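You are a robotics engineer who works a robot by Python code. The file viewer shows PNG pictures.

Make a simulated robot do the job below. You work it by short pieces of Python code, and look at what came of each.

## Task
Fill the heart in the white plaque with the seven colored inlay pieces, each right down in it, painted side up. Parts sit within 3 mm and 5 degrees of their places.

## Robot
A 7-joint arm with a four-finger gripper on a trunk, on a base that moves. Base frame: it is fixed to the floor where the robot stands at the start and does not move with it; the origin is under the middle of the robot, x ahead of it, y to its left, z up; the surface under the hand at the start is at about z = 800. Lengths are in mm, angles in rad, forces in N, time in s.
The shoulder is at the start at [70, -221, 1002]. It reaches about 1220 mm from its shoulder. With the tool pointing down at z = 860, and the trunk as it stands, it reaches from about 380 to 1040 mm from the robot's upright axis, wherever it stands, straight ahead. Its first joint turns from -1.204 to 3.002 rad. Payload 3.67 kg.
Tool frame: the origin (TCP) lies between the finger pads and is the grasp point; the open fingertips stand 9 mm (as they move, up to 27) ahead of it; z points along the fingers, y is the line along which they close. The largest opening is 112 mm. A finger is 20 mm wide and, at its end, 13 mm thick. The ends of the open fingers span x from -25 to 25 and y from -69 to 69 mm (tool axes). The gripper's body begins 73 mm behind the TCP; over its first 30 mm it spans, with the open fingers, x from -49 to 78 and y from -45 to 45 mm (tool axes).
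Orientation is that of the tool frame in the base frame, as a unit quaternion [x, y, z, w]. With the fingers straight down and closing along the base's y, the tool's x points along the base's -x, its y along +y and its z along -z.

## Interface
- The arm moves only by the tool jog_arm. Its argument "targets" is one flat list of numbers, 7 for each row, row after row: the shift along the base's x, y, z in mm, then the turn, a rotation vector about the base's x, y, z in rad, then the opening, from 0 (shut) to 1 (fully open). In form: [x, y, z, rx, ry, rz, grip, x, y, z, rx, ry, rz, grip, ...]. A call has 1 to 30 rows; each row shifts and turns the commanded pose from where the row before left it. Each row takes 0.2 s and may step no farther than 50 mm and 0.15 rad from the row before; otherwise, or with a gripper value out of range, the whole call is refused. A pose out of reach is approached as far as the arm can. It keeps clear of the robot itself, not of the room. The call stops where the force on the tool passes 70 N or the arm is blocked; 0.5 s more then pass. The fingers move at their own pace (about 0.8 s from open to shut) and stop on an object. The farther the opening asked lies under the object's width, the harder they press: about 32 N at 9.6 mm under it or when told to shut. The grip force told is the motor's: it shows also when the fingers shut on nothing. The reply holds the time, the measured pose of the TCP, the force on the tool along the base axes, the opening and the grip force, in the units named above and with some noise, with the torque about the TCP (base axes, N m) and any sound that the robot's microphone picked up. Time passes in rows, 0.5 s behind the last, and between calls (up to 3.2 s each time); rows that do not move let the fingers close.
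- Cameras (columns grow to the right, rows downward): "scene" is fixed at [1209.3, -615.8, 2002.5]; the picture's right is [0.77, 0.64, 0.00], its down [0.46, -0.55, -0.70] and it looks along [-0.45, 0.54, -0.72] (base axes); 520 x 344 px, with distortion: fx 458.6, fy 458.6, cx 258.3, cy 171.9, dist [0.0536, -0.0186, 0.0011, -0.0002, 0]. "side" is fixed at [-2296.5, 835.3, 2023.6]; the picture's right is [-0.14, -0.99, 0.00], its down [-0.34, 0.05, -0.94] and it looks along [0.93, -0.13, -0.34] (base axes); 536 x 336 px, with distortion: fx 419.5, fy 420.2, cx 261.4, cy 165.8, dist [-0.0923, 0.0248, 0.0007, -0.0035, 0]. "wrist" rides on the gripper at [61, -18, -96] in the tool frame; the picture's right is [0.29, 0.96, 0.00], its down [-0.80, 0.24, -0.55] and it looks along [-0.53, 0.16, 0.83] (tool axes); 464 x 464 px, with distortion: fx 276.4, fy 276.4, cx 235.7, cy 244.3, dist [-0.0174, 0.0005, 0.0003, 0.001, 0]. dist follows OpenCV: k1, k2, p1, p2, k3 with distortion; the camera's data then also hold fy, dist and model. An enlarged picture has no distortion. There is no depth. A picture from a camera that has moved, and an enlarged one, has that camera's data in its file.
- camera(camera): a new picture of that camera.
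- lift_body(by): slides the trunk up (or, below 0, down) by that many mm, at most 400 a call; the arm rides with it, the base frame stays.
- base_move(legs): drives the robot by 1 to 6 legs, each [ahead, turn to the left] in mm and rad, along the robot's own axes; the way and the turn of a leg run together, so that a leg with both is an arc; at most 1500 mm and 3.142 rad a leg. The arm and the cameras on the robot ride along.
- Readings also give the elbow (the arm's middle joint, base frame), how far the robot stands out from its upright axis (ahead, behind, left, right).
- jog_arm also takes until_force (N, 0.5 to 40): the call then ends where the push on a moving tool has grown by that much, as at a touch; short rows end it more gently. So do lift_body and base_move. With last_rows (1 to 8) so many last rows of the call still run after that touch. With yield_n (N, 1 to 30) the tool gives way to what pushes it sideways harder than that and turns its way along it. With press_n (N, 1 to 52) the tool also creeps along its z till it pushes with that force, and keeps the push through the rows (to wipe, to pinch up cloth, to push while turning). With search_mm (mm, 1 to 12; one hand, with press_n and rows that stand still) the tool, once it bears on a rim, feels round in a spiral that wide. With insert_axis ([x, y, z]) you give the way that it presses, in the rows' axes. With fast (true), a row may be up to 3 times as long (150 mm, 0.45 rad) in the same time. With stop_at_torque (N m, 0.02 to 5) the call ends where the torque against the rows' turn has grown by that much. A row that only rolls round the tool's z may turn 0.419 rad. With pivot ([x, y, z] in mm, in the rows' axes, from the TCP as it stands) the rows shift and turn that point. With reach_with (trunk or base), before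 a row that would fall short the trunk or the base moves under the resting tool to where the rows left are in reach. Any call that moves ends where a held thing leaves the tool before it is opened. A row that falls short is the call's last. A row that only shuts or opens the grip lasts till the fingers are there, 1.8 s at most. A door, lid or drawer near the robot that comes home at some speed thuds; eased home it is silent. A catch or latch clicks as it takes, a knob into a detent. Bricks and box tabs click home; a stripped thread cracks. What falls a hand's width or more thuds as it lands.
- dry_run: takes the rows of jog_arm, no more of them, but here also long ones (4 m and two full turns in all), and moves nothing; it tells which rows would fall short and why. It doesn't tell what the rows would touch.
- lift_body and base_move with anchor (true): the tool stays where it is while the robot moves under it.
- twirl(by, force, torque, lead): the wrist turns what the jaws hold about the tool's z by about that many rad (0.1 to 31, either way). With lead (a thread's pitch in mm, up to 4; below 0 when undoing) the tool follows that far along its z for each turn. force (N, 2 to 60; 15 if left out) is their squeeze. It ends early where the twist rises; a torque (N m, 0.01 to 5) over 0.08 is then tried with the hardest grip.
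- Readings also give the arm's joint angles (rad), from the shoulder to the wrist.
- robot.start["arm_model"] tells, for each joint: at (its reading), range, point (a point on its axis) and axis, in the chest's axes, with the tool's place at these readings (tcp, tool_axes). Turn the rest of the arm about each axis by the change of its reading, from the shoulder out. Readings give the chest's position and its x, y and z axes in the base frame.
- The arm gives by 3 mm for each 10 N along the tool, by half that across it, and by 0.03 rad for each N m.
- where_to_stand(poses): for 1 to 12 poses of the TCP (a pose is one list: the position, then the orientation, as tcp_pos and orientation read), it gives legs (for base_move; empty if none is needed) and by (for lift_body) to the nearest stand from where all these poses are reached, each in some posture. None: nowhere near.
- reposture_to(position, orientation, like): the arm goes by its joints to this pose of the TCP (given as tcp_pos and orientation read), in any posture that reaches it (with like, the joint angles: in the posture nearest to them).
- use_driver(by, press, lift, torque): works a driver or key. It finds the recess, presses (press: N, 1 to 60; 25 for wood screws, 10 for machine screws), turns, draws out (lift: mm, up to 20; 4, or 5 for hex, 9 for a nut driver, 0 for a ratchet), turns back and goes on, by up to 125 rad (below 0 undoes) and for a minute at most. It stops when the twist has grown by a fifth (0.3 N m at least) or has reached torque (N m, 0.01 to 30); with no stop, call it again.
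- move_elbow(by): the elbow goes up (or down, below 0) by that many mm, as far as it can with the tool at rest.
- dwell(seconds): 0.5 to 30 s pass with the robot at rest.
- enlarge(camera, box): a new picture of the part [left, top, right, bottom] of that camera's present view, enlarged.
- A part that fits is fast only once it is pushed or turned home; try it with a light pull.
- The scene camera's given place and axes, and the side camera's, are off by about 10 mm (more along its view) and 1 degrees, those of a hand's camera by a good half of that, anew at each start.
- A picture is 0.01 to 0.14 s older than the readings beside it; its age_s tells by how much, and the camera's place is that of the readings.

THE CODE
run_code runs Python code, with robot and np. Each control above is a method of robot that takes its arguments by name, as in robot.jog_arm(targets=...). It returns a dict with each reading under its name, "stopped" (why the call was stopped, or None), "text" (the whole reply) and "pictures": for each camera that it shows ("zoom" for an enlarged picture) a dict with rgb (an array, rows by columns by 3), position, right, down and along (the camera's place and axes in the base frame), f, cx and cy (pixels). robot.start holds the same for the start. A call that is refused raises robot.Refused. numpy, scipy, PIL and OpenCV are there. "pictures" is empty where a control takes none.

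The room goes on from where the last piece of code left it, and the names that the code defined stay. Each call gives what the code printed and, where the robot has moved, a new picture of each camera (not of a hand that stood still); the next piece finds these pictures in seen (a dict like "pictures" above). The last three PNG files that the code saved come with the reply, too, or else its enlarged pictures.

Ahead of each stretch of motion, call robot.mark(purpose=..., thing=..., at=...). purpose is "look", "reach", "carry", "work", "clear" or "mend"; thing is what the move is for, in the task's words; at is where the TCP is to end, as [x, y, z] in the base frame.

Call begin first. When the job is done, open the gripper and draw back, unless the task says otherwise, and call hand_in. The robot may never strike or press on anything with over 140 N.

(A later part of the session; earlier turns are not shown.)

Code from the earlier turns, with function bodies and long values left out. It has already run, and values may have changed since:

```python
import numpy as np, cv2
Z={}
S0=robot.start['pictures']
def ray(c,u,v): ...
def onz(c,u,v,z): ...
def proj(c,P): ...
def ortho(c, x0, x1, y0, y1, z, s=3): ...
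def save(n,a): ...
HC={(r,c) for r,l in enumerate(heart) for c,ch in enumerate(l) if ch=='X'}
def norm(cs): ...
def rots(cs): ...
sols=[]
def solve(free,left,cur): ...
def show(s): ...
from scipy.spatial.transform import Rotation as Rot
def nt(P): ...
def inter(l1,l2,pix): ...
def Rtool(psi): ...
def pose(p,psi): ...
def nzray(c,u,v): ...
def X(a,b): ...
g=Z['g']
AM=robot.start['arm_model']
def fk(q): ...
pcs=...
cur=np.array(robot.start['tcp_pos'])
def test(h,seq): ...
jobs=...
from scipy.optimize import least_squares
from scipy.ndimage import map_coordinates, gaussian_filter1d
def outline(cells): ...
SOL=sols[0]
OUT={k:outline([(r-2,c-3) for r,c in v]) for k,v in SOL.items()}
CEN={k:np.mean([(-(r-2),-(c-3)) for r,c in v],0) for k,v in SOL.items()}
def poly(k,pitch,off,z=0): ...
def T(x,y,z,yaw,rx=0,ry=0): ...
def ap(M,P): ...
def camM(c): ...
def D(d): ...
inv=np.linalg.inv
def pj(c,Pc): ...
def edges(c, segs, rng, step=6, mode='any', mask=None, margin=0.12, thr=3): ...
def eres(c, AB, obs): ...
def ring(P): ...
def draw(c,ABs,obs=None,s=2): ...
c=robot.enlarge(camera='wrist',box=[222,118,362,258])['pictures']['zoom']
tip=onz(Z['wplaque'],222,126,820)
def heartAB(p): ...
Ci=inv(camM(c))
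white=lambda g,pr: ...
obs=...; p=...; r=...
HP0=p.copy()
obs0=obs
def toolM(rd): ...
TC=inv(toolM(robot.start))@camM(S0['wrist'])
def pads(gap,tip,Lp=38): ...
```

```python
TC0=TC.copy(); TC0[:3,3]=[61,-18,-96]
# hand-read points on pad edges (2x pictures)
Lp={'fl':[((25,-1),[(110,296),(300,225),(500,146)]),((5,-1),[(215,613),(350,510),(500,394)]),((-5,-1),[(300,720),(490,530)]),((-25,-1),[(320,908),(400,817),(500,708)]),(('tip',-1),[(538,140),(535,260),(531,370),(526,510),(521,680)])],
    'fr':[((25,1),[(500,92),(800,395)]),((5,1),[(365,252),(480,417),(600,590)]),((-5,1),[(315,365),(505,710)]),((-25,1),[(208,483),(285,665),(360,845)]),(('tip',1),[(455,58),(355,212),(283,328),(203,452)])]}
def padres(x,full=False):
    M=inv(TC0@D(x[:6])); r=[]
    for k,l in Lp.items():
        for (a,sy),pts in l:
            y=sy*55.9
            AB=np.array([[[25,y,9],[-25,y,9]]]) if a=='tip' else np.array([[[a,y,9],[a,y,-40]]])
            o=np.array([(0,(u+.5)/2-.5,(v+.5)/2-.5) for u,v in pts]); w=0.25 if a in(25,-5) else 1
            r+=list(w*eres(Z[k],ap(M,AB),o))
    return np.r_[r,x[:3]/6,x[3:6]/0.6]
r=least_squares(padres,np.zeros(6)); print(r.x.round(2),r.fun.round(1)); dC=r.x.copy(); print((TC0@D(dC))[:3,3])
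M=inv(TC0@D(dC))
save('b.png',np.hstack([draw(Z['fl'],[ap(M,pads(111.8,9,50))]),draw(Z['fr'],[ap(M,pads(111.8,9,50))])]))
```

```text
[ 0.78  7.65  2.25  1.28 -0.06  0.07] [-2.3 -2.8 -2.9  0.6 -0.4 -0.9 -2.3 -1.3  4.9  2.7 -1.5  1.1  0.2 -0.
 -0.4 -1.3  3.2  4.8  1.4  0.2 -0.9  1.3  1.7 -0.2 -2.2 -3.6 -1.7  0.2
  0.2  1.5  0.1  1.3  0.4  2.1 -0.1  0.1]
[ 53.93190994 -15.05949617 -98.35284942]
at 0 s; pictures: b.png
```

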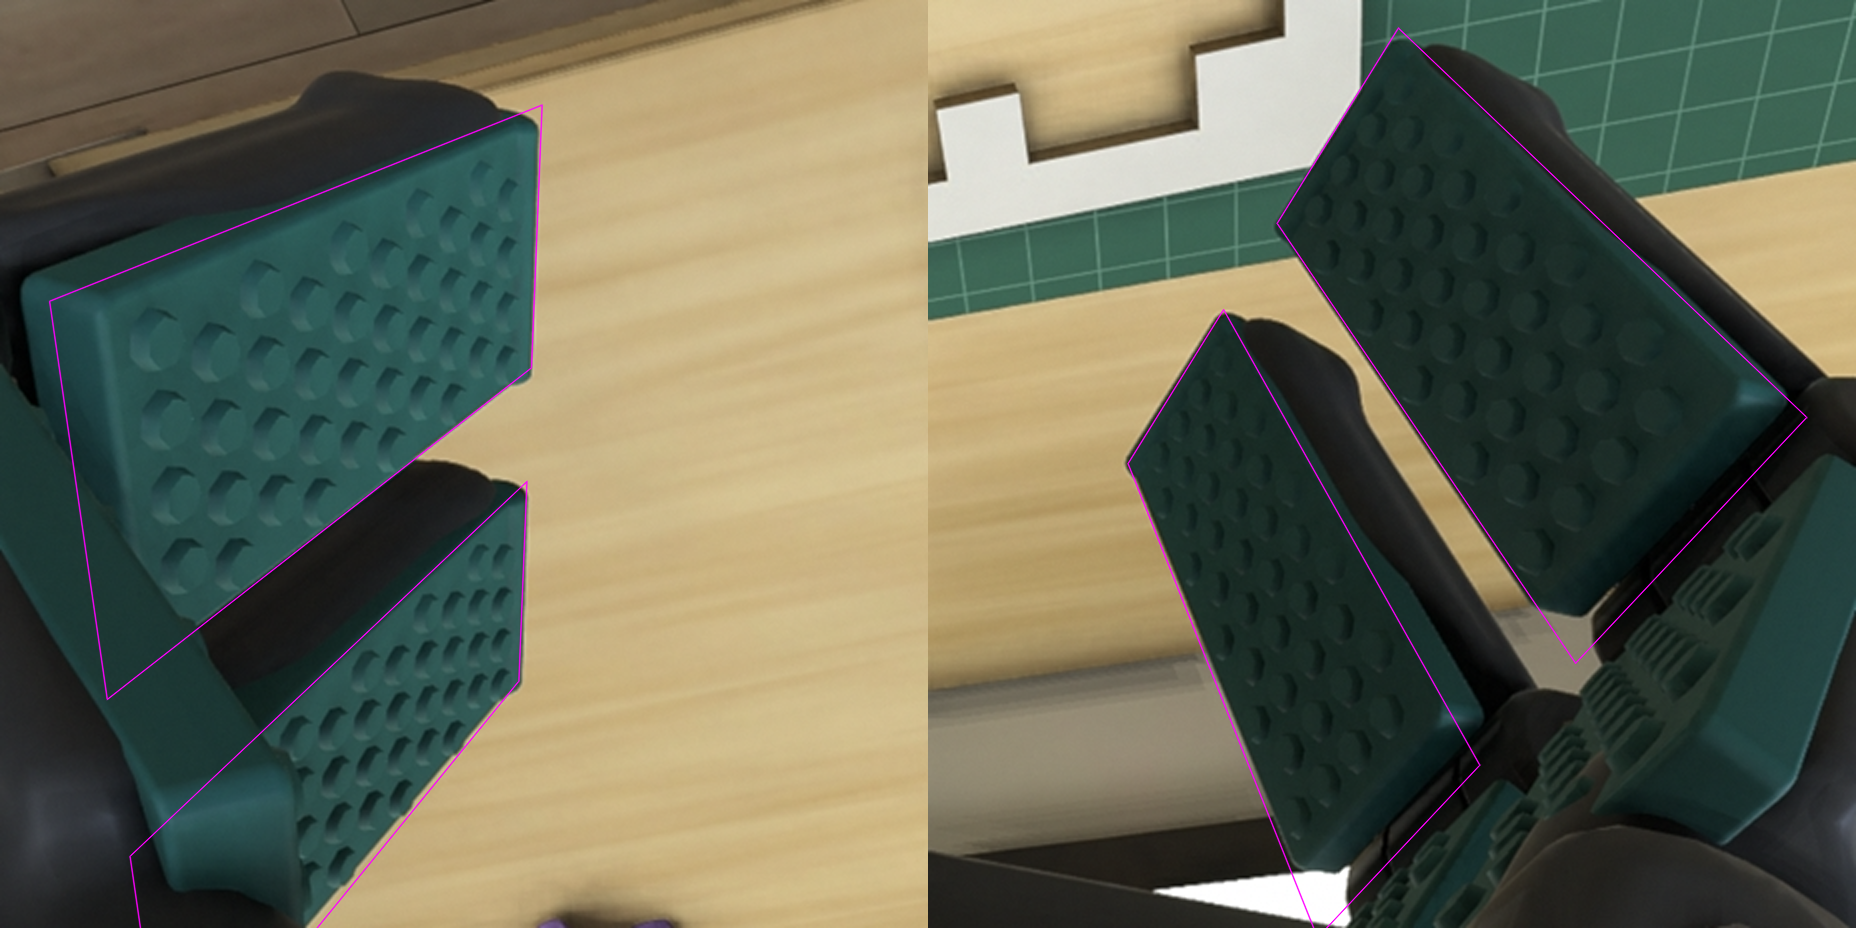

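```python
VIEWS=[]
robot.mark(purpose='reach',thing='red inlay piece',at=[476,424,1131])
rd=robot.base_move(legs=[[0,0.9]]); print(rd['text'])
print(rd['pictures'].keys())
w=robot.camera(camera='wrist')['pictures']['wrist']
print((inv(toolM(rd))@camM(w)).round(4))
```

```text
clock: 2.8
tcp_pos: [473.0, 425.9, 1130.3]
orientation: [-0.437, 0.9, 0.0, 0.0]
contact_force: [0.6, 0.2, -0.5]
torque: [0.02, 0.02, 0.01]
finger_gap: 111.8
grip_force: 0.1
joint angles: [2.96, 0.11, 0.321, 1.834, -0.173, -1.173, 0.367]
elbow: [333.4, -12.5, 1504.9]
trunk travel left (down, up): [-450.0, 390.0]
robot x, y, heading: [0.7, 0.9, 0.899]
stands out: [687.0, 280.0, 300.0, 341.0]
chest position: [-0.1, -0.5, 1002.3]
chest axes: [[0.6194, 0.7851, 0.0], [-0.7851, 0.6194, 0.0004], [0.0004, -0.0002, 1.0]]
dict_keys([])
[[ 2.86100e-01 -7.97400e-01 -5.31300e-01  6.20378e+01]
 [ 9.58200e-01  2.37800e-01  1.59100e-01 -1.80268e+01]
 [-5.00000e-04 -5.54600e-01  8.32100e-01 -9.71000e+01]
 [ 0.00000e+00  0.00000e+00  0.00000e+00  1.00000e+00]]
at 3 s; pictures: scene, wrist, side
```

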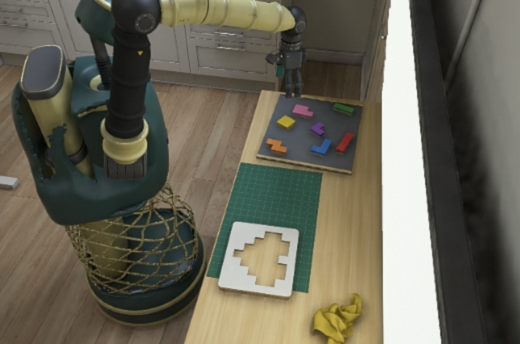

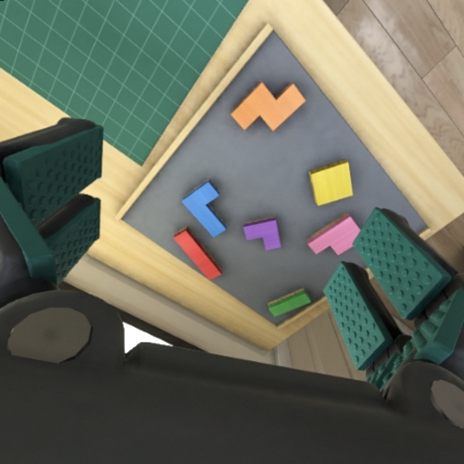

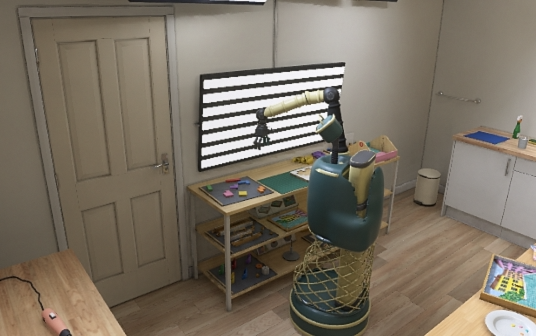

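```python
from matplotlib.path import Path as MPath
```

```text
Traceback (most recent call last):
  File "code13", line 1, in <module>
    from matplotlib.path import Path as MPath
ModuleNotFoundError: No module named 'matplotlib'
at 3 s; pictures: none, as the robot has not moved
```

```python
def inside(P,pts):
    x,y=pts[:,0:1],pts[:,1:2]; a=P; b=np.roll(P,-1,0)
    with np.errstate(divide='ignore',invalid='ignore'):
        cr=((a[:,1]>y)!=(b[:,1]>y))&(x<(b[:,0]-a[:,0])*(y-a[:,1])/(b[:,1]-a[:,1])+a[:,0])
    return cr.sum(1)%2==1
G=dict(pitch=28.0,off=-0.4,th=15.0,hoff=0.4)
def pieceAB(k,g=None):
    g=g or G
    t_=poly(k,g['pitch'],g['off']); b_=poly(k,g['pitch'],g['off'],-g['th'])
    return np.concatenate([ring(t_),ring(b_)])
def hid(k,Mco,P):
    # Mco: object->camera; P in the camera frame
    Mi=inv(Mco); p=ap(Mi,P); c0=Mi[:3,3]
    if p[2]>-0.5: return False
    s=np.linspace(0.1,1,10)[:,None]*(-p[2]/(c0[2]-p[2])); q=p+(c0-p)*s
    return inside(poly(k,G['pitch'],G['off']+0.25),q).any()
def zoomon(Pc,w,pad=12,minw=78):
    uv=pj(w,Pc); lo=uv.min(0)-pad; hi=uv.max(0)+pad; lo=np.maximum(lo,0); hi=np.minimum(hi,464)
    s=min(464,max((hi-lo).max(),minw)); c0=np.clip((lo+hi)/2,s/2,464-s/2)
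    b=[int(c0[0]-s/2),int(c0[1]-s/2)]; s=int(s)
    return robot.enlarge(camera='wrist',box=[b[0],b[1],b[0]+s,b[1]+s])['pictures']['zoom']
dC=np.array([0.5,5,1.5,0.3,0,0.])
def CW(c,d=None): return camM(c)@D(dC if d is None else d)
PP={'red':[629,606,825,100],'green':[510,786,825,9],'pink':[385,664,825,109],'yellow':[381,561,825,88],'purple':[500,602,825,-97.5],'blue':[585,518,825,195],'orange':[441,419,825,21]}
ZW={}
ims=[]
for k,p in PP.items():
    M=inv(CW(w))@T(*p); c=zoomon(ap(M,pieceAB(k)[:,0]),w); ZW[k]=c
    ims.append(draw(c,[ap(M,pieceAB(k))],s=1))
ims.append(np.zeros_like(ims[0]))
save('a.png',np.vstack([np.hstack(ims[:4]),np.hstack(ims[4:])]))
```

```text
at 3 s; pictures: a.png
```

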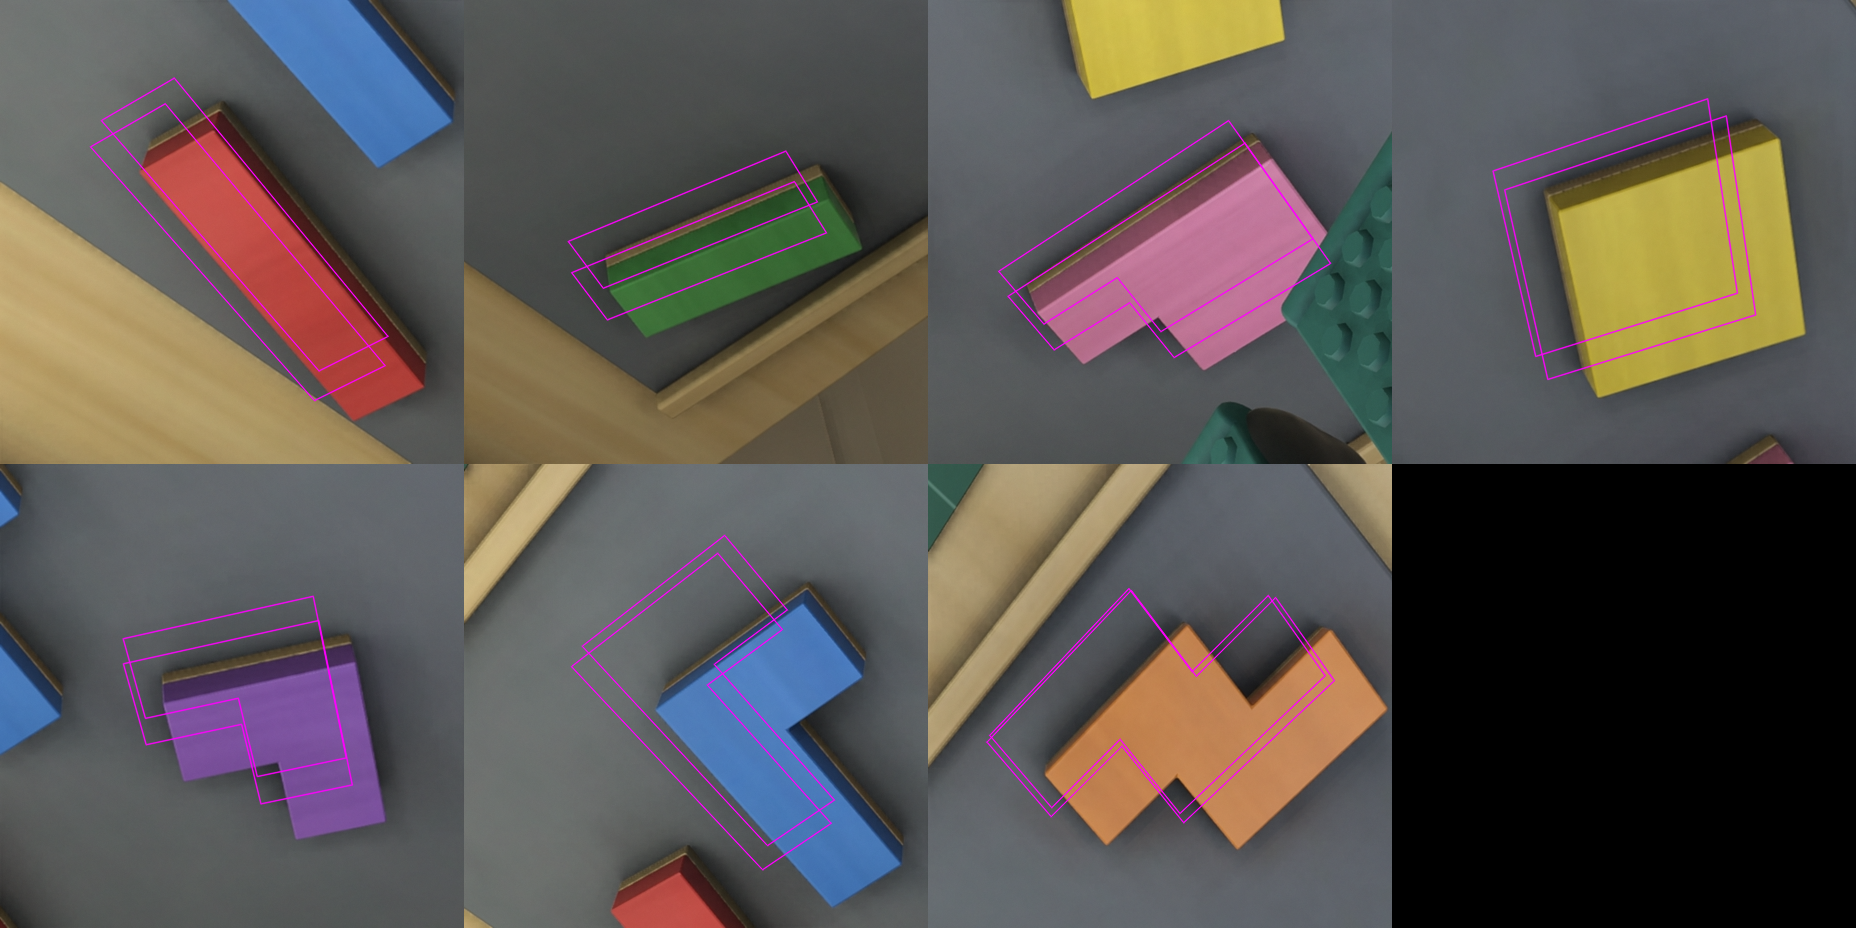

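```python
def onzM(c,Mw,u,v,z):
    d=Mw[:3,:3]@np.array([(u-c['cx'])/c['f'],(v-c['cy'])/c['f'],1]); return Mw[:3,3]+d*(z-Mw[2,3])/d[2]
sh={'red':(45,23),'green':(38,17),'pink':(30,13),'yellow':(50,19),'purple':(37,37),'blue':(76,42),'orange':(56,30)}
def fitpiece(k,c,Mcw,p,rngs=(10,5,3),free=(0,1,3),mask=None,top=True):
    p=np.array(p,float); free=list(free); nT=len(OUT[k][0])
    for rng in rngs:
        M=Mcw@T(*p); AB=ap(M,pieceAB(k)); AB=AB[:nT] if top else AB
        obs=edges(c,[(i,*s) for i,s in enumerate(AB)],rng,4,mask=lambda P:hid(k,M,P) or (mask is not None and mask(P)))
        def f(x):
            q=p.copy(); q[free]=x; return eres(c,ap(Mcw@T(*q),pieceAB(k)),obs)
        r=least_squares(f,p[free],loss='cauchy',f_scale=.7); p[free]=r.x
    return p,obs,r.fun
ims=[];V1={}
for k,p in PP.items():
    c=ZW[k]; Mw=CW(c); uv=pj(c,ap(inv(Mw),[p[:3]]))[0]+sh[k]; q=onzM(c,Mw,*uv,825)
    p,obs,res=fitpiece(k,c,inv(Mw),[*q,p[3]],free=(0,1,2,3)); PP[k]=p; V1[k]=(c,obs)
    print(k,p.round(1),len(obs),np.median(abs(res)).round(2))
    ims.append(draw(c,[ap(inv(Mw)@T(*p),pieceAB(k))],obs,s=1))
ims.append(np.zeros_like(ims[0]))
save('a.png',np.vstack([np.hstack(ims[:4]),np.hstack(ims[4:])]))
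```

```text
red [621.  619.1 824.1  99.7] 201 0.09
green [499.3 793.  830.3  10.2] 140 0.08
pink [377.9 671.7 826.1 109.9] 182 0.09
yellow [369.8 571.2 825.4  88.1] 204 0.06
purple [494.4 618.1 824.8 -97.7] 169 0.07
blue [570.6 539.9 822.6 194.1] 215 0.13
orange [428.7 432.4 824.3  21.7] 240 0.28
at 3 s; pictures: a.png
```

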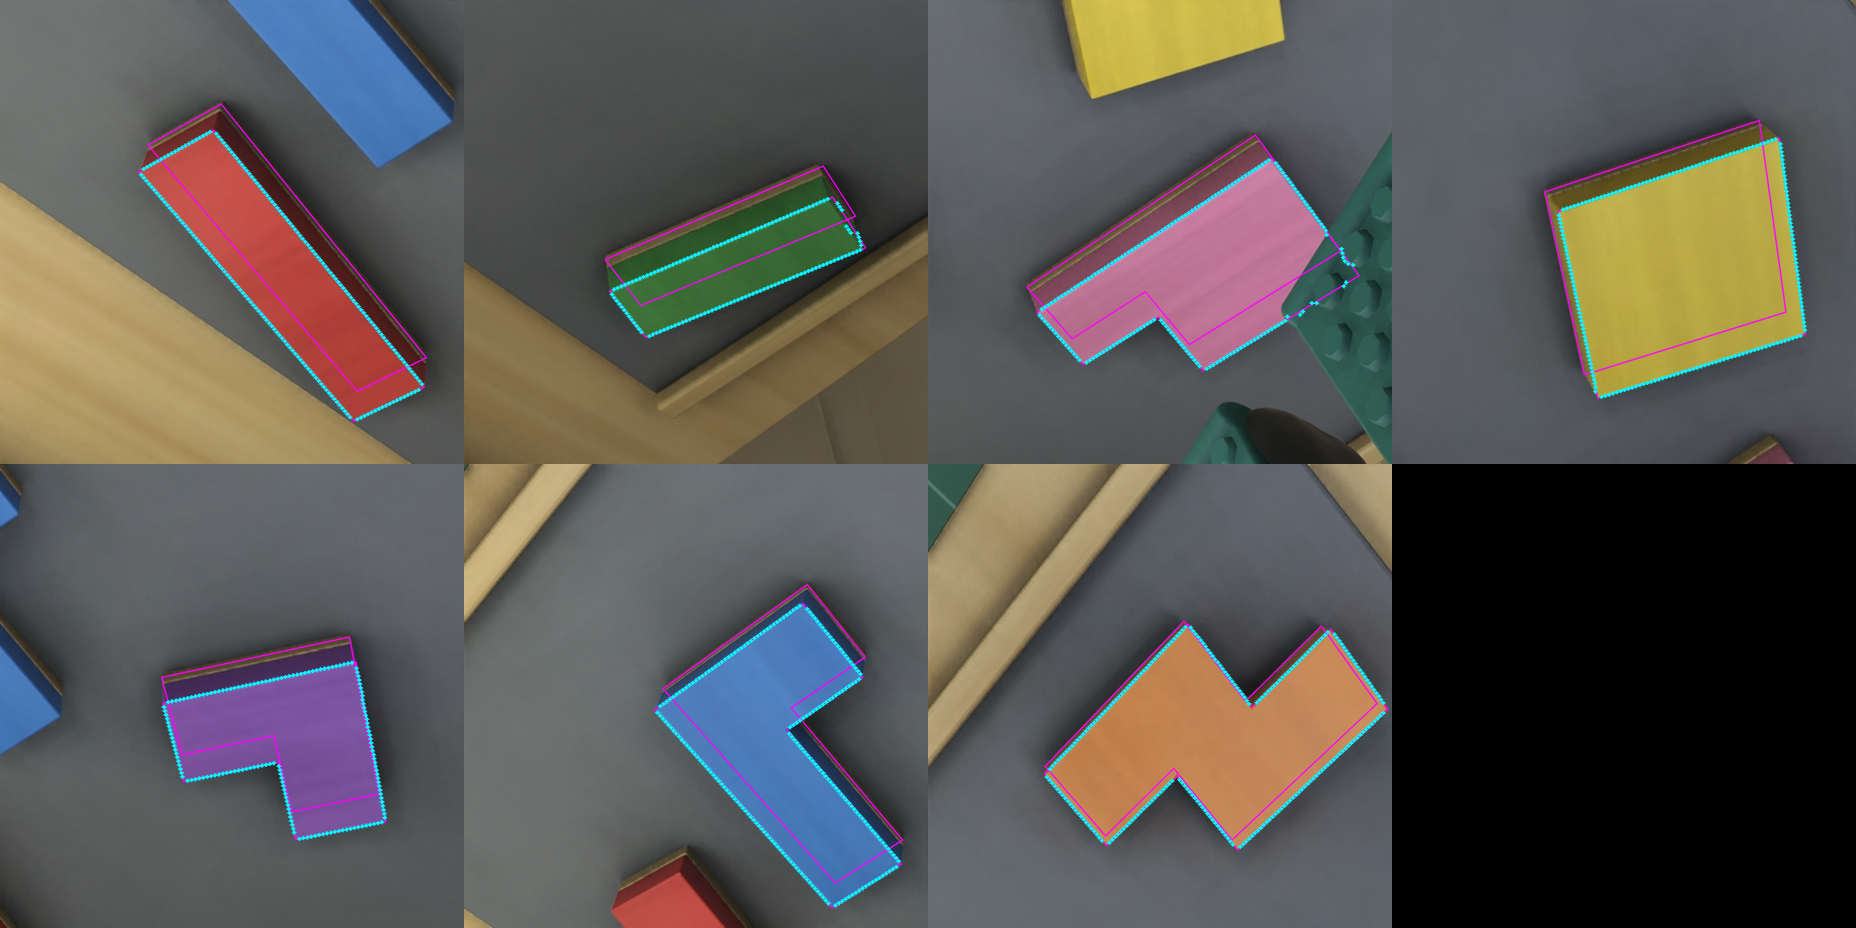

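```python
import pickle
def wcam(): return robot.camera(camera='wrist')['pictures']['wrist']
TCn=TC0.copy()
# nominal mount rotation: mean of the two samples
TCn[:3,:3]=Rot.from_matrix([TC0[:3,:3],(inv(toolM(rd))@camM(w))[:3,:3]]).mean().as_matrix()
def toolnow(w=None): return camM(w or wcam())@inv(TCn)
def yawof(M): return np.degrees(np.arctan2(-M[1,0],-M[0,0]))
def tiltof(M): return np.degrees([M[1,2],-M[0,2]])
CMD=dict(p=toolnow(w)[:3,3].copy(),psi=yawof(toolnow(w)),g=1.0)
print(CMD)
def rowsto(wps,psi=None,gap=None,vmax=42,wmax=0.13,rad=45,gspan=(0,0.8),rspan=(0,1),minrows=1):
    P=[CMD['p']]+[np.array(x,float) for x in wps]; pts=[P[0]]
    for i in range(1,len(P)-1):
        a,b=P[i-1]-P[i],P[i+1]-P[i]; la,lb=np.linalg.norm(a),np.linalg.norm(b)
        A=P[i]+a/la*min(rad,la*.5); B=P[i]+b/lb*min(rad*2,lb*.5)
        for s in np.linspace(0,1,12): pts.append((1-s)**2*A+2*s*(1-s)*P[i]+s*s*B)
    pts.append(P[-1]); pts=np.array(pts); S=np.r_[0,np.cumsum(np.linalg.norm(np.diff(pts,axis=0),axis=1))]+np.arange(len(pts))*1e-9
    psi=CMD['psi'] if psi is None else psi; g1=CMD['g'] if gap is None else gap/112
    for N in range(minrows,31):
        u=np.linspace(0,1,N+1); e=0.45*u+0.55*(u-np.sin(2*np.pi*u)/(2*np.pi)) if N>2 else u
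        v=np.clip(np.minimum(np.arange(N)+.7,N-np.arange(N)-.4)/2.2,0,1); e=np.r_[0,np.cumsum(v)]/v.sum()
        Q=np.stack([np.interp(e*S[-1],S,pts[:,j]) for j in range(3)],1)
        a=np.radians(psi-CMD['psi'])*np.clip((e-rspan[0])/(rspan[1]-rspan[0]),0,1)
        if np.linalg.norm(np.diff(Q,axis=0),axis=1).max()<=vmax and np.abs(np.diff(a)).max()<=wmax: break
    gg=CMD['g']+(g1-CMD['g'])*np.clip((e[1:]-gspan[0])/(gspan[1]-gspan[0]),0,1)
    return np.c_[np.diff(Q,axis=0),np.zeros((N,2)),np.diff(a),gg]
LOG=[]
def run(rows,**kw):
    global rd
    rows=np.array(rows,float).reshape(-1,7)
    rd=robot.jog_arm(targets=[float(v) for v in rows.ravel()],**kw)
    CMD['p']=CMD['p']+rows[:,:3].sum(0); CMD['psi']+=np.degrees(rows[:,5].sum()); CMD['g']=rows[-1,6]
    M=toolnow(); LOG.append((dict(CMD),M,rd['tcp_pos'],rd['orientation'],rd['joint angles']))
    if rd['stopped']: CMD['p']=M[:3,3].copy(); CMD['psi']=yawof(M)
    print('rows',len(rows),'stopped',rd['stopped'],'| cmd',CMD['p'].round(1),round(CMD['psi'],2),'| cam-tool',M[:3,3].round(1),yawof(M).round(2),tiltof(M).round(2),'| tcp',rd['tcp_pos'],'F',rd['contact_force'],'gap',rd['finger_gap'],rd['grip_force'],'q',rd['joint angles'],[l for l in rd['text'].split('\n') if 'sound' in l or 'short' in l or 'hear' in l])
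    return rd
def go(wps,psi=None,gap=None,kw={},**k): return run(rowsto(wps,psi,gap,**k),**kw)
tg=[621,619,895]
R_=rowsto([[600,592,950],tg],99.7,46); print(len(R_),robot.dry_run(targets=[float(v) for v in R_.ravel()])['text'])
robot.mark(purpose='reach',thing='red inlay piece',at=tg)
run(R_); print(rd['text'])
```

```text
{'p': array([ 472.58864325,  425.07759778, 1131.45763244]), 'psi': np.float64(51.709288077705935), 'g': 1.0}
11 every row is in reach
rows 11 stopped None | cmd [621. 619. 895.] 99.7 | cam-tool [622.5 616.9 892.6] 99.92 [-0.27 -0.14] | tcp [623.6, 616.5, 893.7] F [0.2, 0.2, -0.3] gap 45.3 0.1 q [2.307, 0.147, 0.44, 1.384, -0.483, -1.058, -0.38] []
clock: 5.6
tcp_pos: [623.6, 616.5, 893.7]
orientation: [0.766, -0.643, 0.0, 0.002]
contact_force: [0.2, 0.2, -0.3]
torque: [-0.02, 0.01, -0.02]
finger_gap: 45.3
grip_force: 0.1
joint angles: [2.307, 0.147, 0.44, 1.384, -0.483, -1.058, -0.38]
elbow: [517.4, 194.5, 1322.7]
joints allow a turn about the tool's z of: [2.793, -2.967]
trunk travel left (down, up): [-450.0, 390.0]
robot x, y, heading: [0.7, 0.9, 0.899]
stands out: [936.0, 280.0, 300.0, 367.0]
chest position: [0.1, -0.3, 1001.8]
chest axes: [[0.6202, 0.7844, -0.0003], [-0.7844, 0.6202, 0.0005], [0.0006, -0.0001, 1.0]]
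at 6 s; pictures: scene, wrist, side
```

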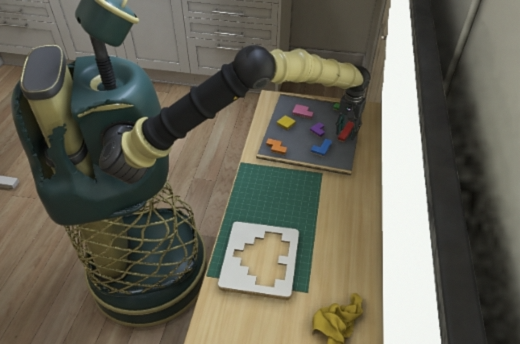

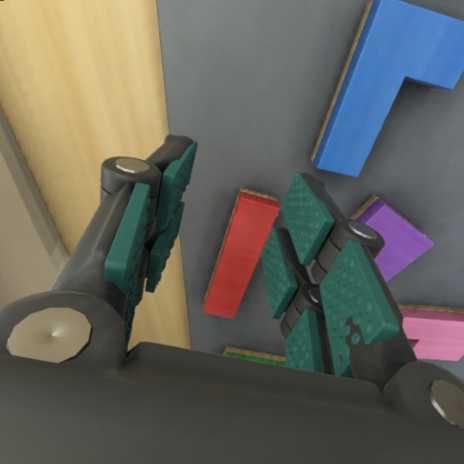

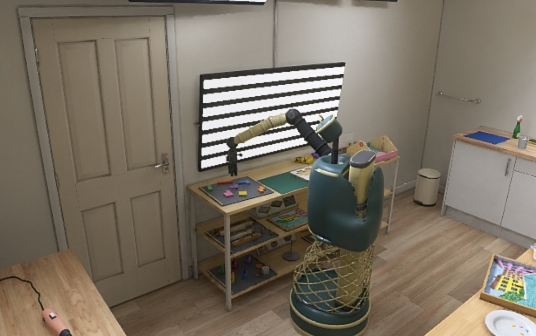

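```python
def tipz(gap): return 27-96*(1-np.sqrt(1-(gap/2/96)**2))
def fmask(gap):
    TCt=TCn@D(dC); c0=TCt[:3,3]; tz=tipz(gap)
    def m(P):
        p=ap(TCt,P); s=np.linspace(0.05,1,70)[:,None]; q=c0+(p-c0)*s; x,y,z=q[:,0],abs(q[:,1]),q[:,2]
        a=(abs(x)<27.5)&(y>gap/2-1.5)&(y<gap/2+19)&(z<tz+1.5)&(z>-30)
        b=(abs(x)<29)&(y>gap/2-2)&(y<max(gap/2+26,52))&(z<=-12)
        v=P[1]/P[2]-0.13*P[0]/P[2]
        return a.any() or b.any() or v>0.39
    return m
OBS=[]  # (view id, object, picture, edge points)
OBS.append((0,'heart',Z['h0'],obs0))
for k,(c,o) in V1.items(): OBS.append((1,k,c,o))
w=wcam(); ims=[]; fm=fmask(45.3)
for k in ('red','blue','purple','pink'):
    Mi=inv(CW(w)); p=PP[k].copy(); p[2]=824.5
    c=zoomon(ap(Mi@T(*p),pieceAB(k)[:,0]),w); ZW[k]=c
    p,o,res=fitpiece(k,c,inv(CW(c)),p,rngs=(16,8,4,3),free=(0,1,2,3) if k in('red','blue') else (0,1,3),mask=fm)
    print(k,p.round(1),len(o),np.median(abs(res)).round(2)); V1[k+'2']=(c,o)
    ims.append(draw(c,[ap(inv(CW(c))@T(*p),pieceAB(k))],o,s=2))
save('a.png',np.vstack([np.hstack(ims[:2]),np.hstack(ims[2:])]))
```

```text
red [684.5 614.7 950.3  51.3] 5 0.13
blue [571.4 537.4 823.3 194.2] 269 0.13
purple [496.8 615.4 824.5 -97.8] 84 0.21
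numpy/_core/fromnumeric.py:3860: RuntimeWarning: Mean of empty slice.
  return _methods._mean(a, axis=axis, dtype=dtype,
numpy/_core/_methods.py:144: RuntimeWarning: invalid value encountered in scalar divide
  ret = ret.dtype.type(ret / rcount)
pink [377.9 671.7 824.5 109.9] 0 nan
at 6 s; pictures: a.png
```

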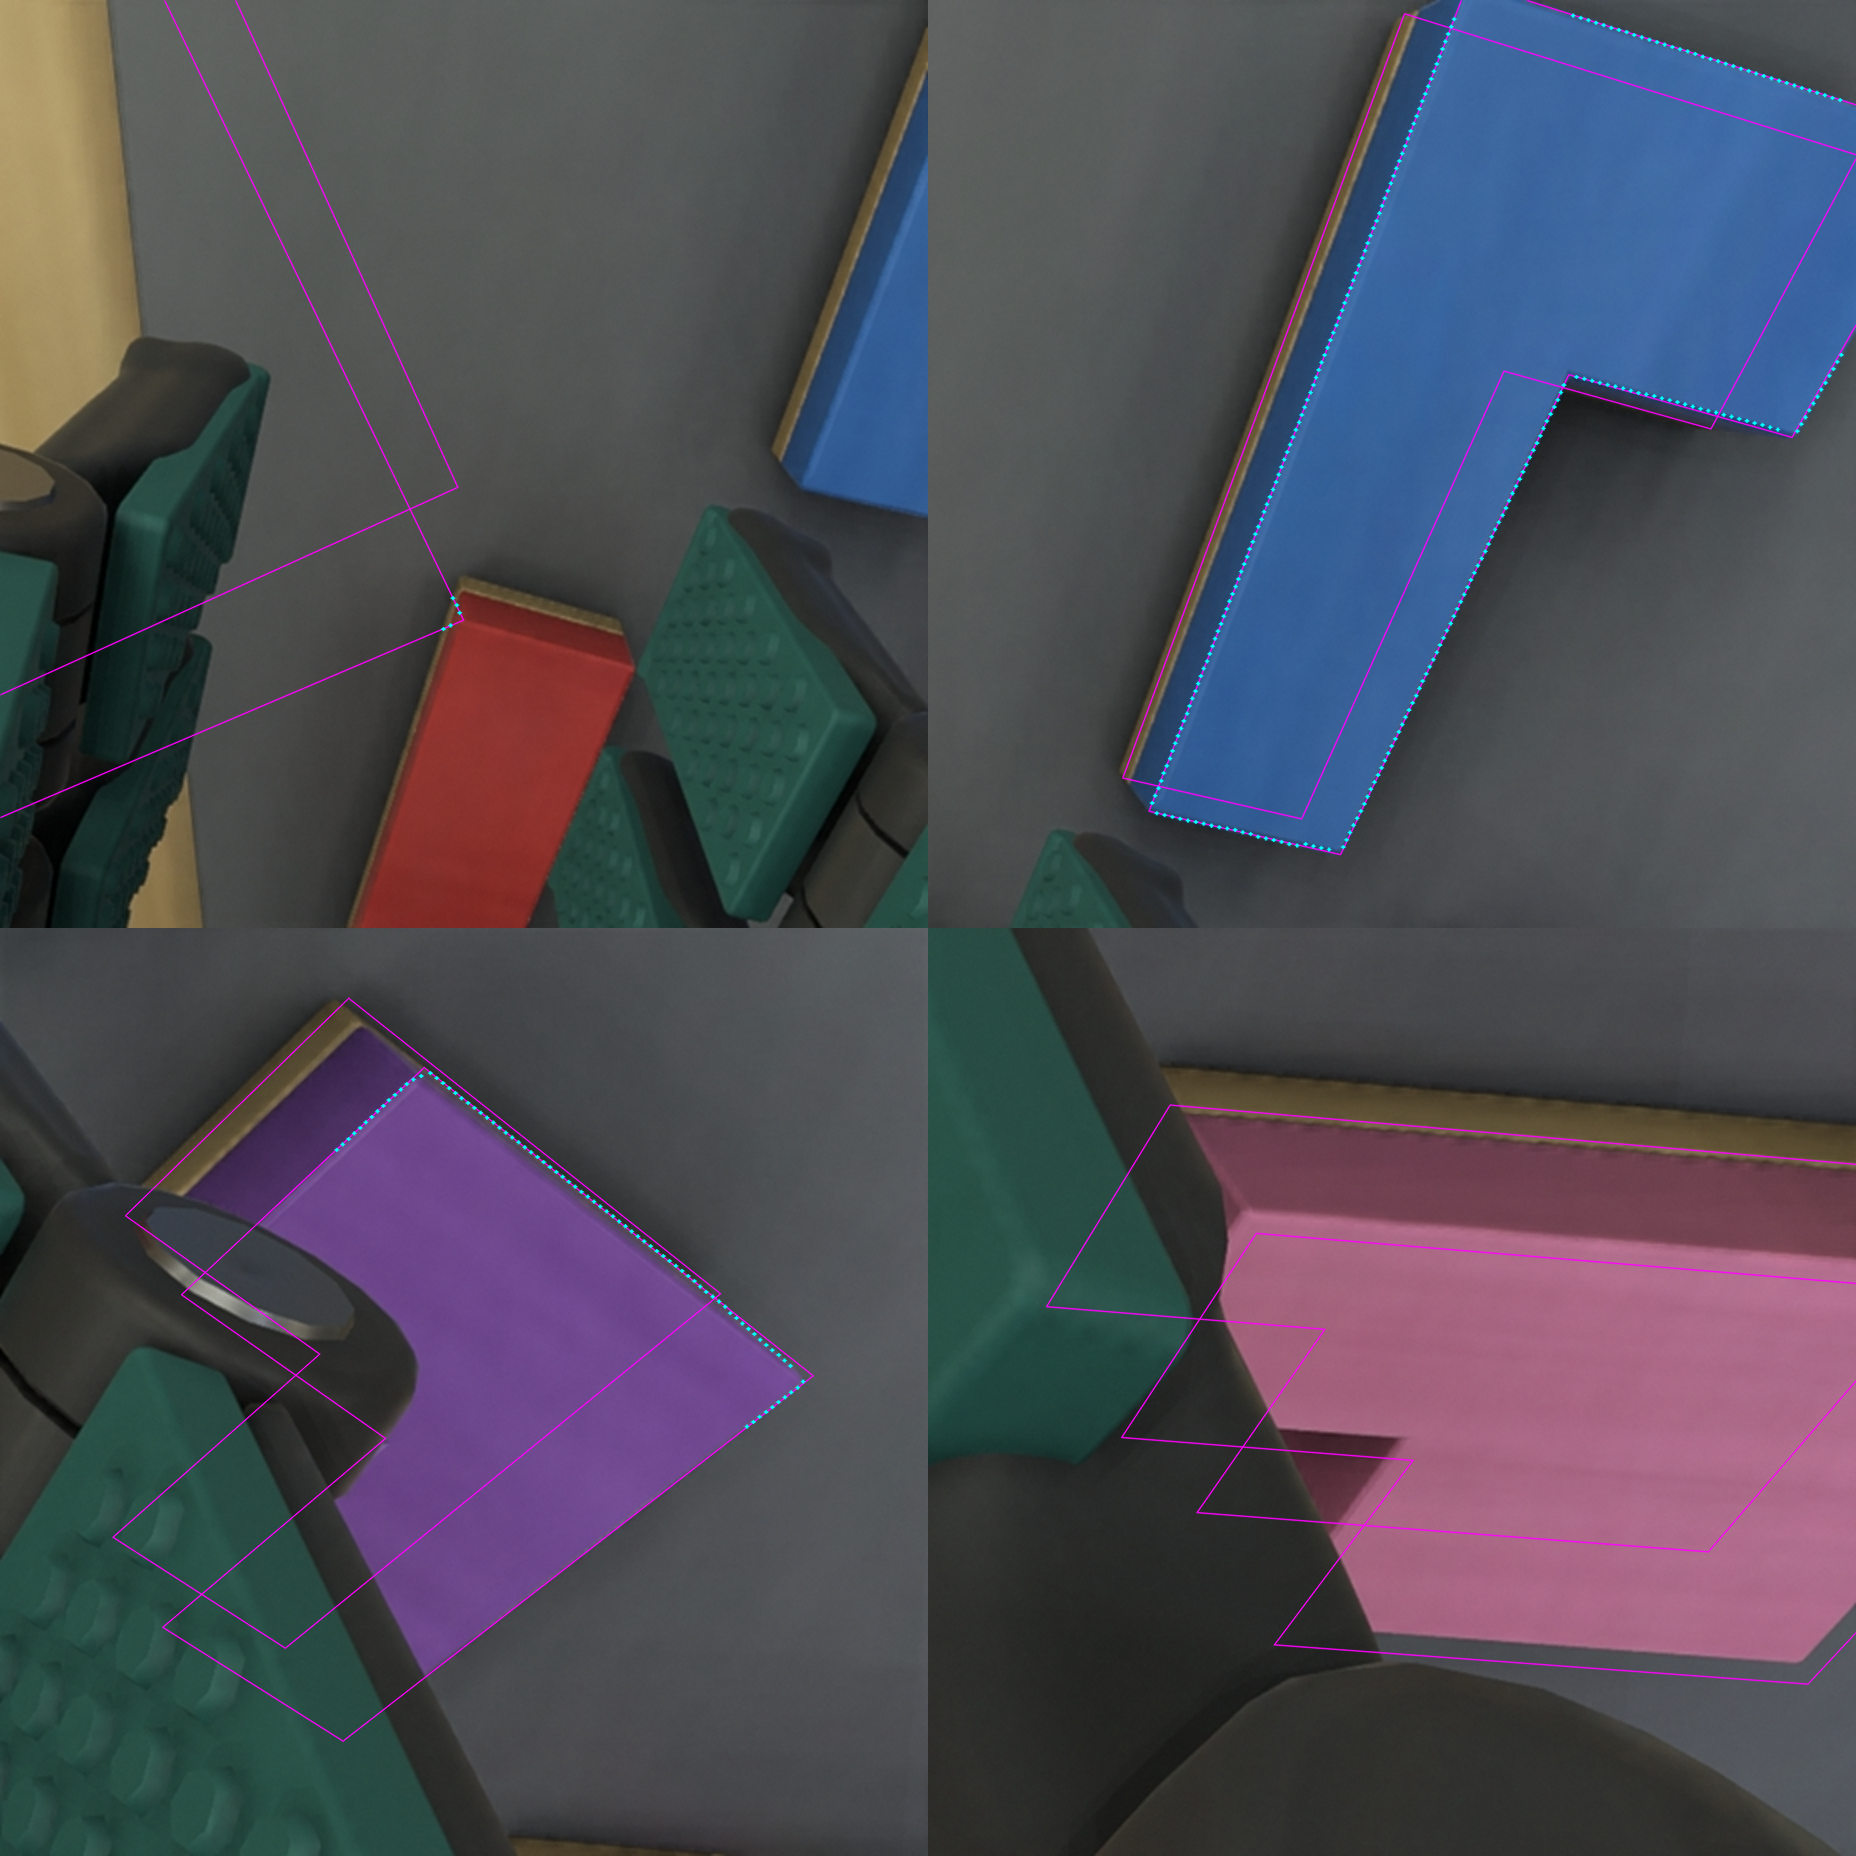

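```python
Z['pieces2']=robot.enlarge(camera='scene',box=[255,85,365,180])['pictures']['zoom']
save('a.png',np.hstack([Z['pieces']['rgb'],Z['pieces2']['rgb']]))
s2=robot.enlarge(camera='side',box=[190,150,340,220])['pictures']['zoom']
save('b.png',np.hstack([Z['side']['rgb'],s2['rgb']]))
Mw=CW(w); q=[onzM(w,Mw,*uv,824) for uv in [(242,200),(279,208),(233,318),(205,312)]]; print(np.round(q,1),np.mean(q,0))
c=robot.enlarge(camera='wrist',box=[165,175,320,330])['pictures']['zoom']
p,o,res=fitpiece('red',c,inv(CW(c)),[*np.mean(q,0),99.7],rngs=(12,6,3),free=(0,1,2,3),mask=fm); print(p,len(o),np.median(abs(res)))
save('c.png',draw(c,[ap(inv(CW(c))@T(*p),pieceAB('red'))],o,s=2))
```

```text
[[610.8 628.8 824. ]
 [586.3 622.9 824. ]
 [566.9 730.7 824. ]
 [591.6 734.7 824. ]] [588.89723054 679.26438666 824.        ]
[589.06159693 680.11094169 822.92650106 100.1416756 ] 185 0.190424663354964
at 6 s; pictures: a.png, b.png, c.png
```

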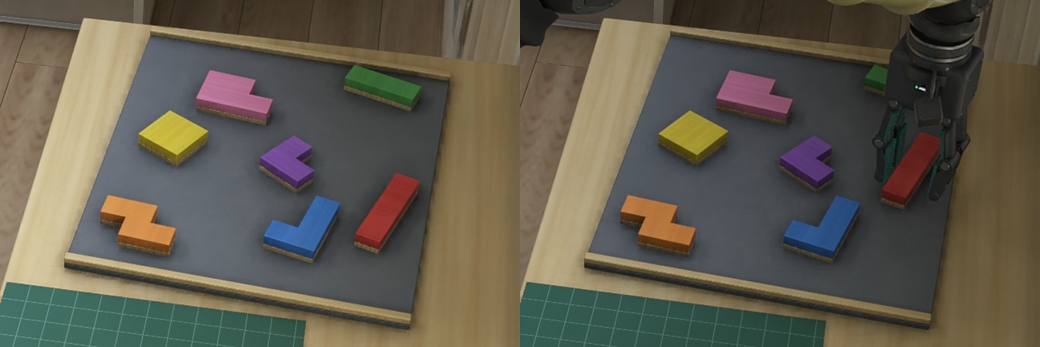

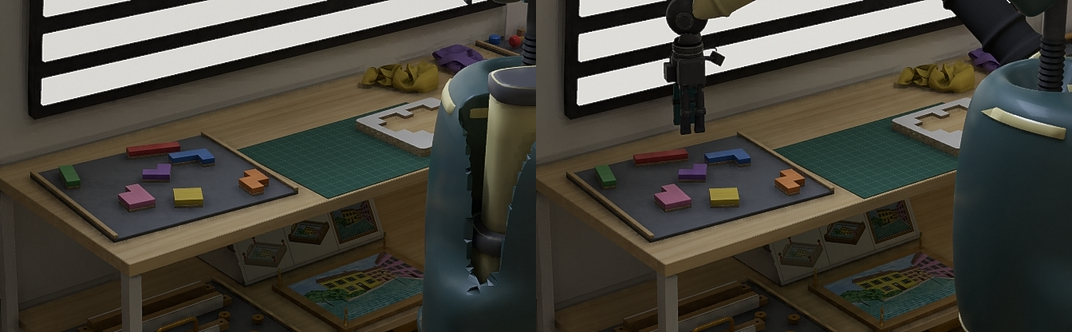

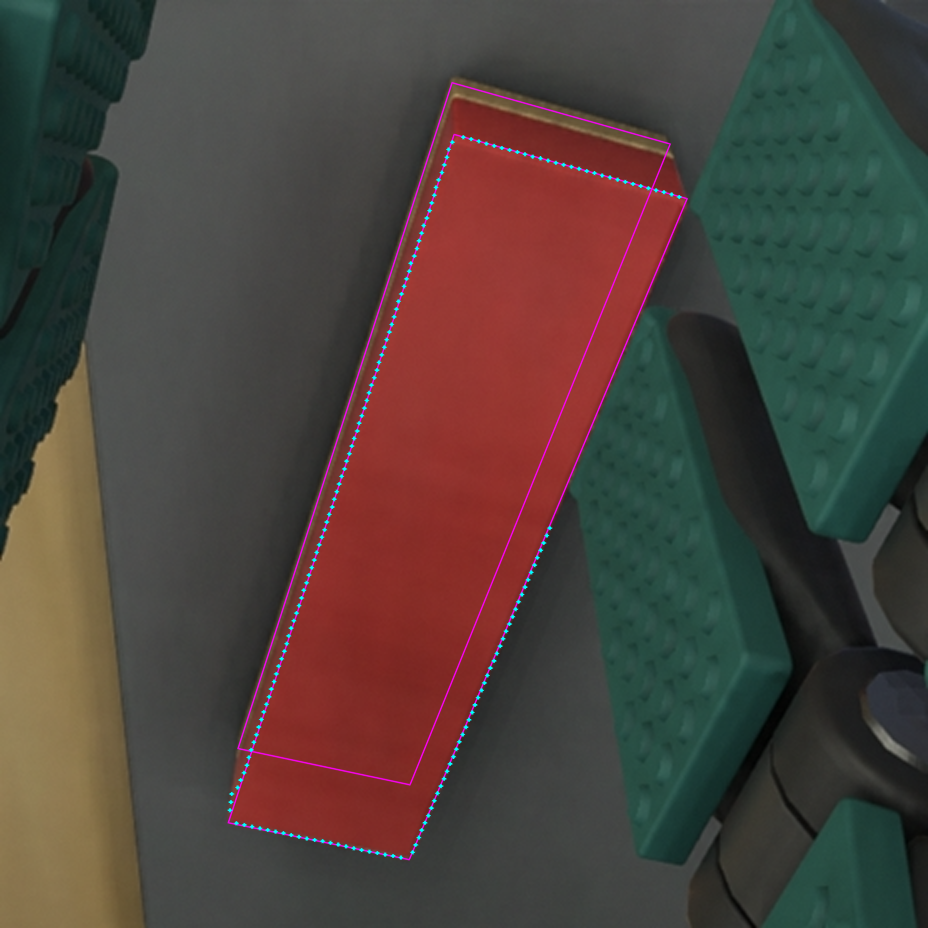

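```python
OBS=[(0,'heart',Z['h0'],obs0)]
for k in ('green','pink','yellow','purple','blue','orange'): OBS.append((1,k,*V1[k]))
OBS.append((1,'red_old',*V1['red'])); PP['red_old']=PP['red'].copy(); PP['red']=p.copy()
OBS.append((2,'red',c,o)); OBS.append((2,'blue',*V1['blue2'])); OBS.append((2,'purple',*V1['purple2']))
c=ZW['pink']; pk,o,res=fitpiece('pink',c,inv(CW(c)),[*PP['pink'][:2],824.5,PP['pink'][3]],rngs=(16,6,3),free=(0,1),mask=lambda P: pj(c,P[None])[0,0]<235); print(pk,len(o)); OBS.append((2,'pink',c,o))
HP=np.array([HP0[0],HP0[1],820,HP0[3]]); ZB=824.
def BA(sp=0.4,sr=0.08,verbose=True):
    global dC,HP,ZB
    names=sorted({k for _,k,_,_ in OBS if k!='heart'}); vs=sorted({v for v,_,_,_ in OBS})
    x0=np.r_[dC,G['pitch'],G['off'],G['hoff'],ZB,HP,np.concatenate([PP[k][[0,1,3]] for k in names]),np.zeros(6*len(vs))]
    nb=14+3*len(names); CM=[camM(c) for _,_,c,_ in OBS]
    def f(x):
        g=dict(G,pitch=x[6],off=x[7]); r=[]
        for (v,k,c,o),Mc in zip(OBS,CM):
            e=x[nb+6*vs.index(v):][:6]; Mi=inv(Mc@TCi@D(e)@TCn@D(x[:6]))
            if k=='heart': AB=ring(ap(Mi@T(*x[10:14]),poly('heart',x[6],x[8])))
            else:
                q=x[14+3*names.index(k):][:3]; AB=ap(Mi@T(q[0],q[1],x[9],q[2]),pieceAB(k.split('_')[0],g))
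            e_=eres(c,AB,o)/0.5; r.append(np.sign(e_)*np.sqrt(np.log1p(e_**2))*0.3)
        e=x[nb:].reshape(-1,6)
        return np.concatenate(r+[(e[:,:3]/sp).ravel(),(e[:,3:]/sr).ravel(),x[:3]/5,x[3:6]/0.6])
    r=least_squares(f,x0,x_scale=1.0); x=r.x
    sd_=np.sqrt(np.diag(inv(r.jac.T@r.jac)))
    dC=x[:6].copy(); G.update(pitch=x[6],off=x[7],hoff=x[8]); ZB=x[9]; HP=x[10:14].copy()
    for i,k in enumerate(names): q=x[14+3*i:][:3]; PP[k]=np.array([q[0],q[1],ZB,q[2]])
    if verbose:
        print('dC',dC.round(2),'+-',sd_[:6].round(2),'cam in tool',(TCn@D(dC))[:3,3].round(1)); print(G,'ZB',ZB.round(2),'HP',HP.round(2),sd_[6:14].round(2)); print(x[nb:].reshape(-1,6).round(2))
    return x
TCi=inv(TCn); np.set_printoptions(suppress=True,linewidth=160)
x=BA(); print({k:v.round(1) for k,v in PP.items()})
```

```text
[-1804.47985682  -122.25116792   824.5          109.92025052] 0
dC [-1.16  2.15  1.38  0.45 -0.36  0.02] +- [2.4  3.32 4.34 0.08 0.28 0.41] cam in tool [ 58.2 -18.4 -96. ]
{'pitch': np.float64(28.215525197722318), 'off': np.float64(-0.39708997561241344), 'th': 15.0, 'hoff': np.float64(0.3638947783644569)} ZB 819.23 HP [713.9    6.24 815.51  30.44] [0.09 0.03 0.09 5.07 1.71 1.23 5.21 0.5 ]
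[[-0.    0.    0.   -0.01 -0.03 -0.  ]
 [-0.01 -0.02 -0.01  0.01 -0.01 -0.03]
 [-0.01  0.02  0.01  0.01  0.05  0.04]]
{'red': array([592.5, 680. , 819.2,  99.9]), 'green': array([504.5, 796.7, 819.2,  10.2]), 'pink': array([380.4, 670.2, 819.2, 109.8]), 'yellow': array([372. , 568.5, 819.2,  87.9]), 'purple': array([497.8, 615.2, 819.2, -97.9]), 'blue': array([573.9, 535.7, 819.2, 193.9]), 'orange': array([431. , 428.3, 819.2,  21.6]), 'red_old': array([625.3, 615.9, 819.2,  99.6])}
at 6 s; pictures: none, as the robot has not moved
```

```python
OBS=[o for o in OBS if len(o[3])>0]
Z['f45l']=robot.enlarge(camera='wrist',box=[110,125,240,255])['pictures']['zoom']
Z['f45r']=robot.enlarge(camera='wrist',box=[235,160,365,290])['pictures']['zoom']
save('a.png',np.hstack([draw(Z['f45l'],[]),draw(Z['f45r'],[])]))
cor={'fl':(-1,[(538,126),(531,380),(526,494),(521,688)]),'fr':(1,[(465,43),(347,230),(291,317),(198,463)])}
def f(x):
    M=TCn@D(dC); M[:3,3]=x[:3]; Mi=inv(M); r=[]
    for k,(sy,pts) in cor.items():
        P=np.array([[a,sy*55.9,9] for a in (x[3],x[4],-x[4],-x[3])]); r.append((pj(Z[k],ap(Mi,P))-((np.array(pts)+.5)/2-.5)).ravel())
    return np.concatenate(r)
r=least_squares(f,[58,-18,-96,25,5]); print(r.x.round(2),r.fun.round(1))
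```

```text
[ 56.69 -14.78 -97.37  24.67   5.12] [-0.2  0.4 -0.4  0.   0.4  0.4  0.1 -0.8  0.1 -0.7 -0.3 -0.   0.2 -0.   0.1  0.9]
at 6 s; pictures: a.png
```

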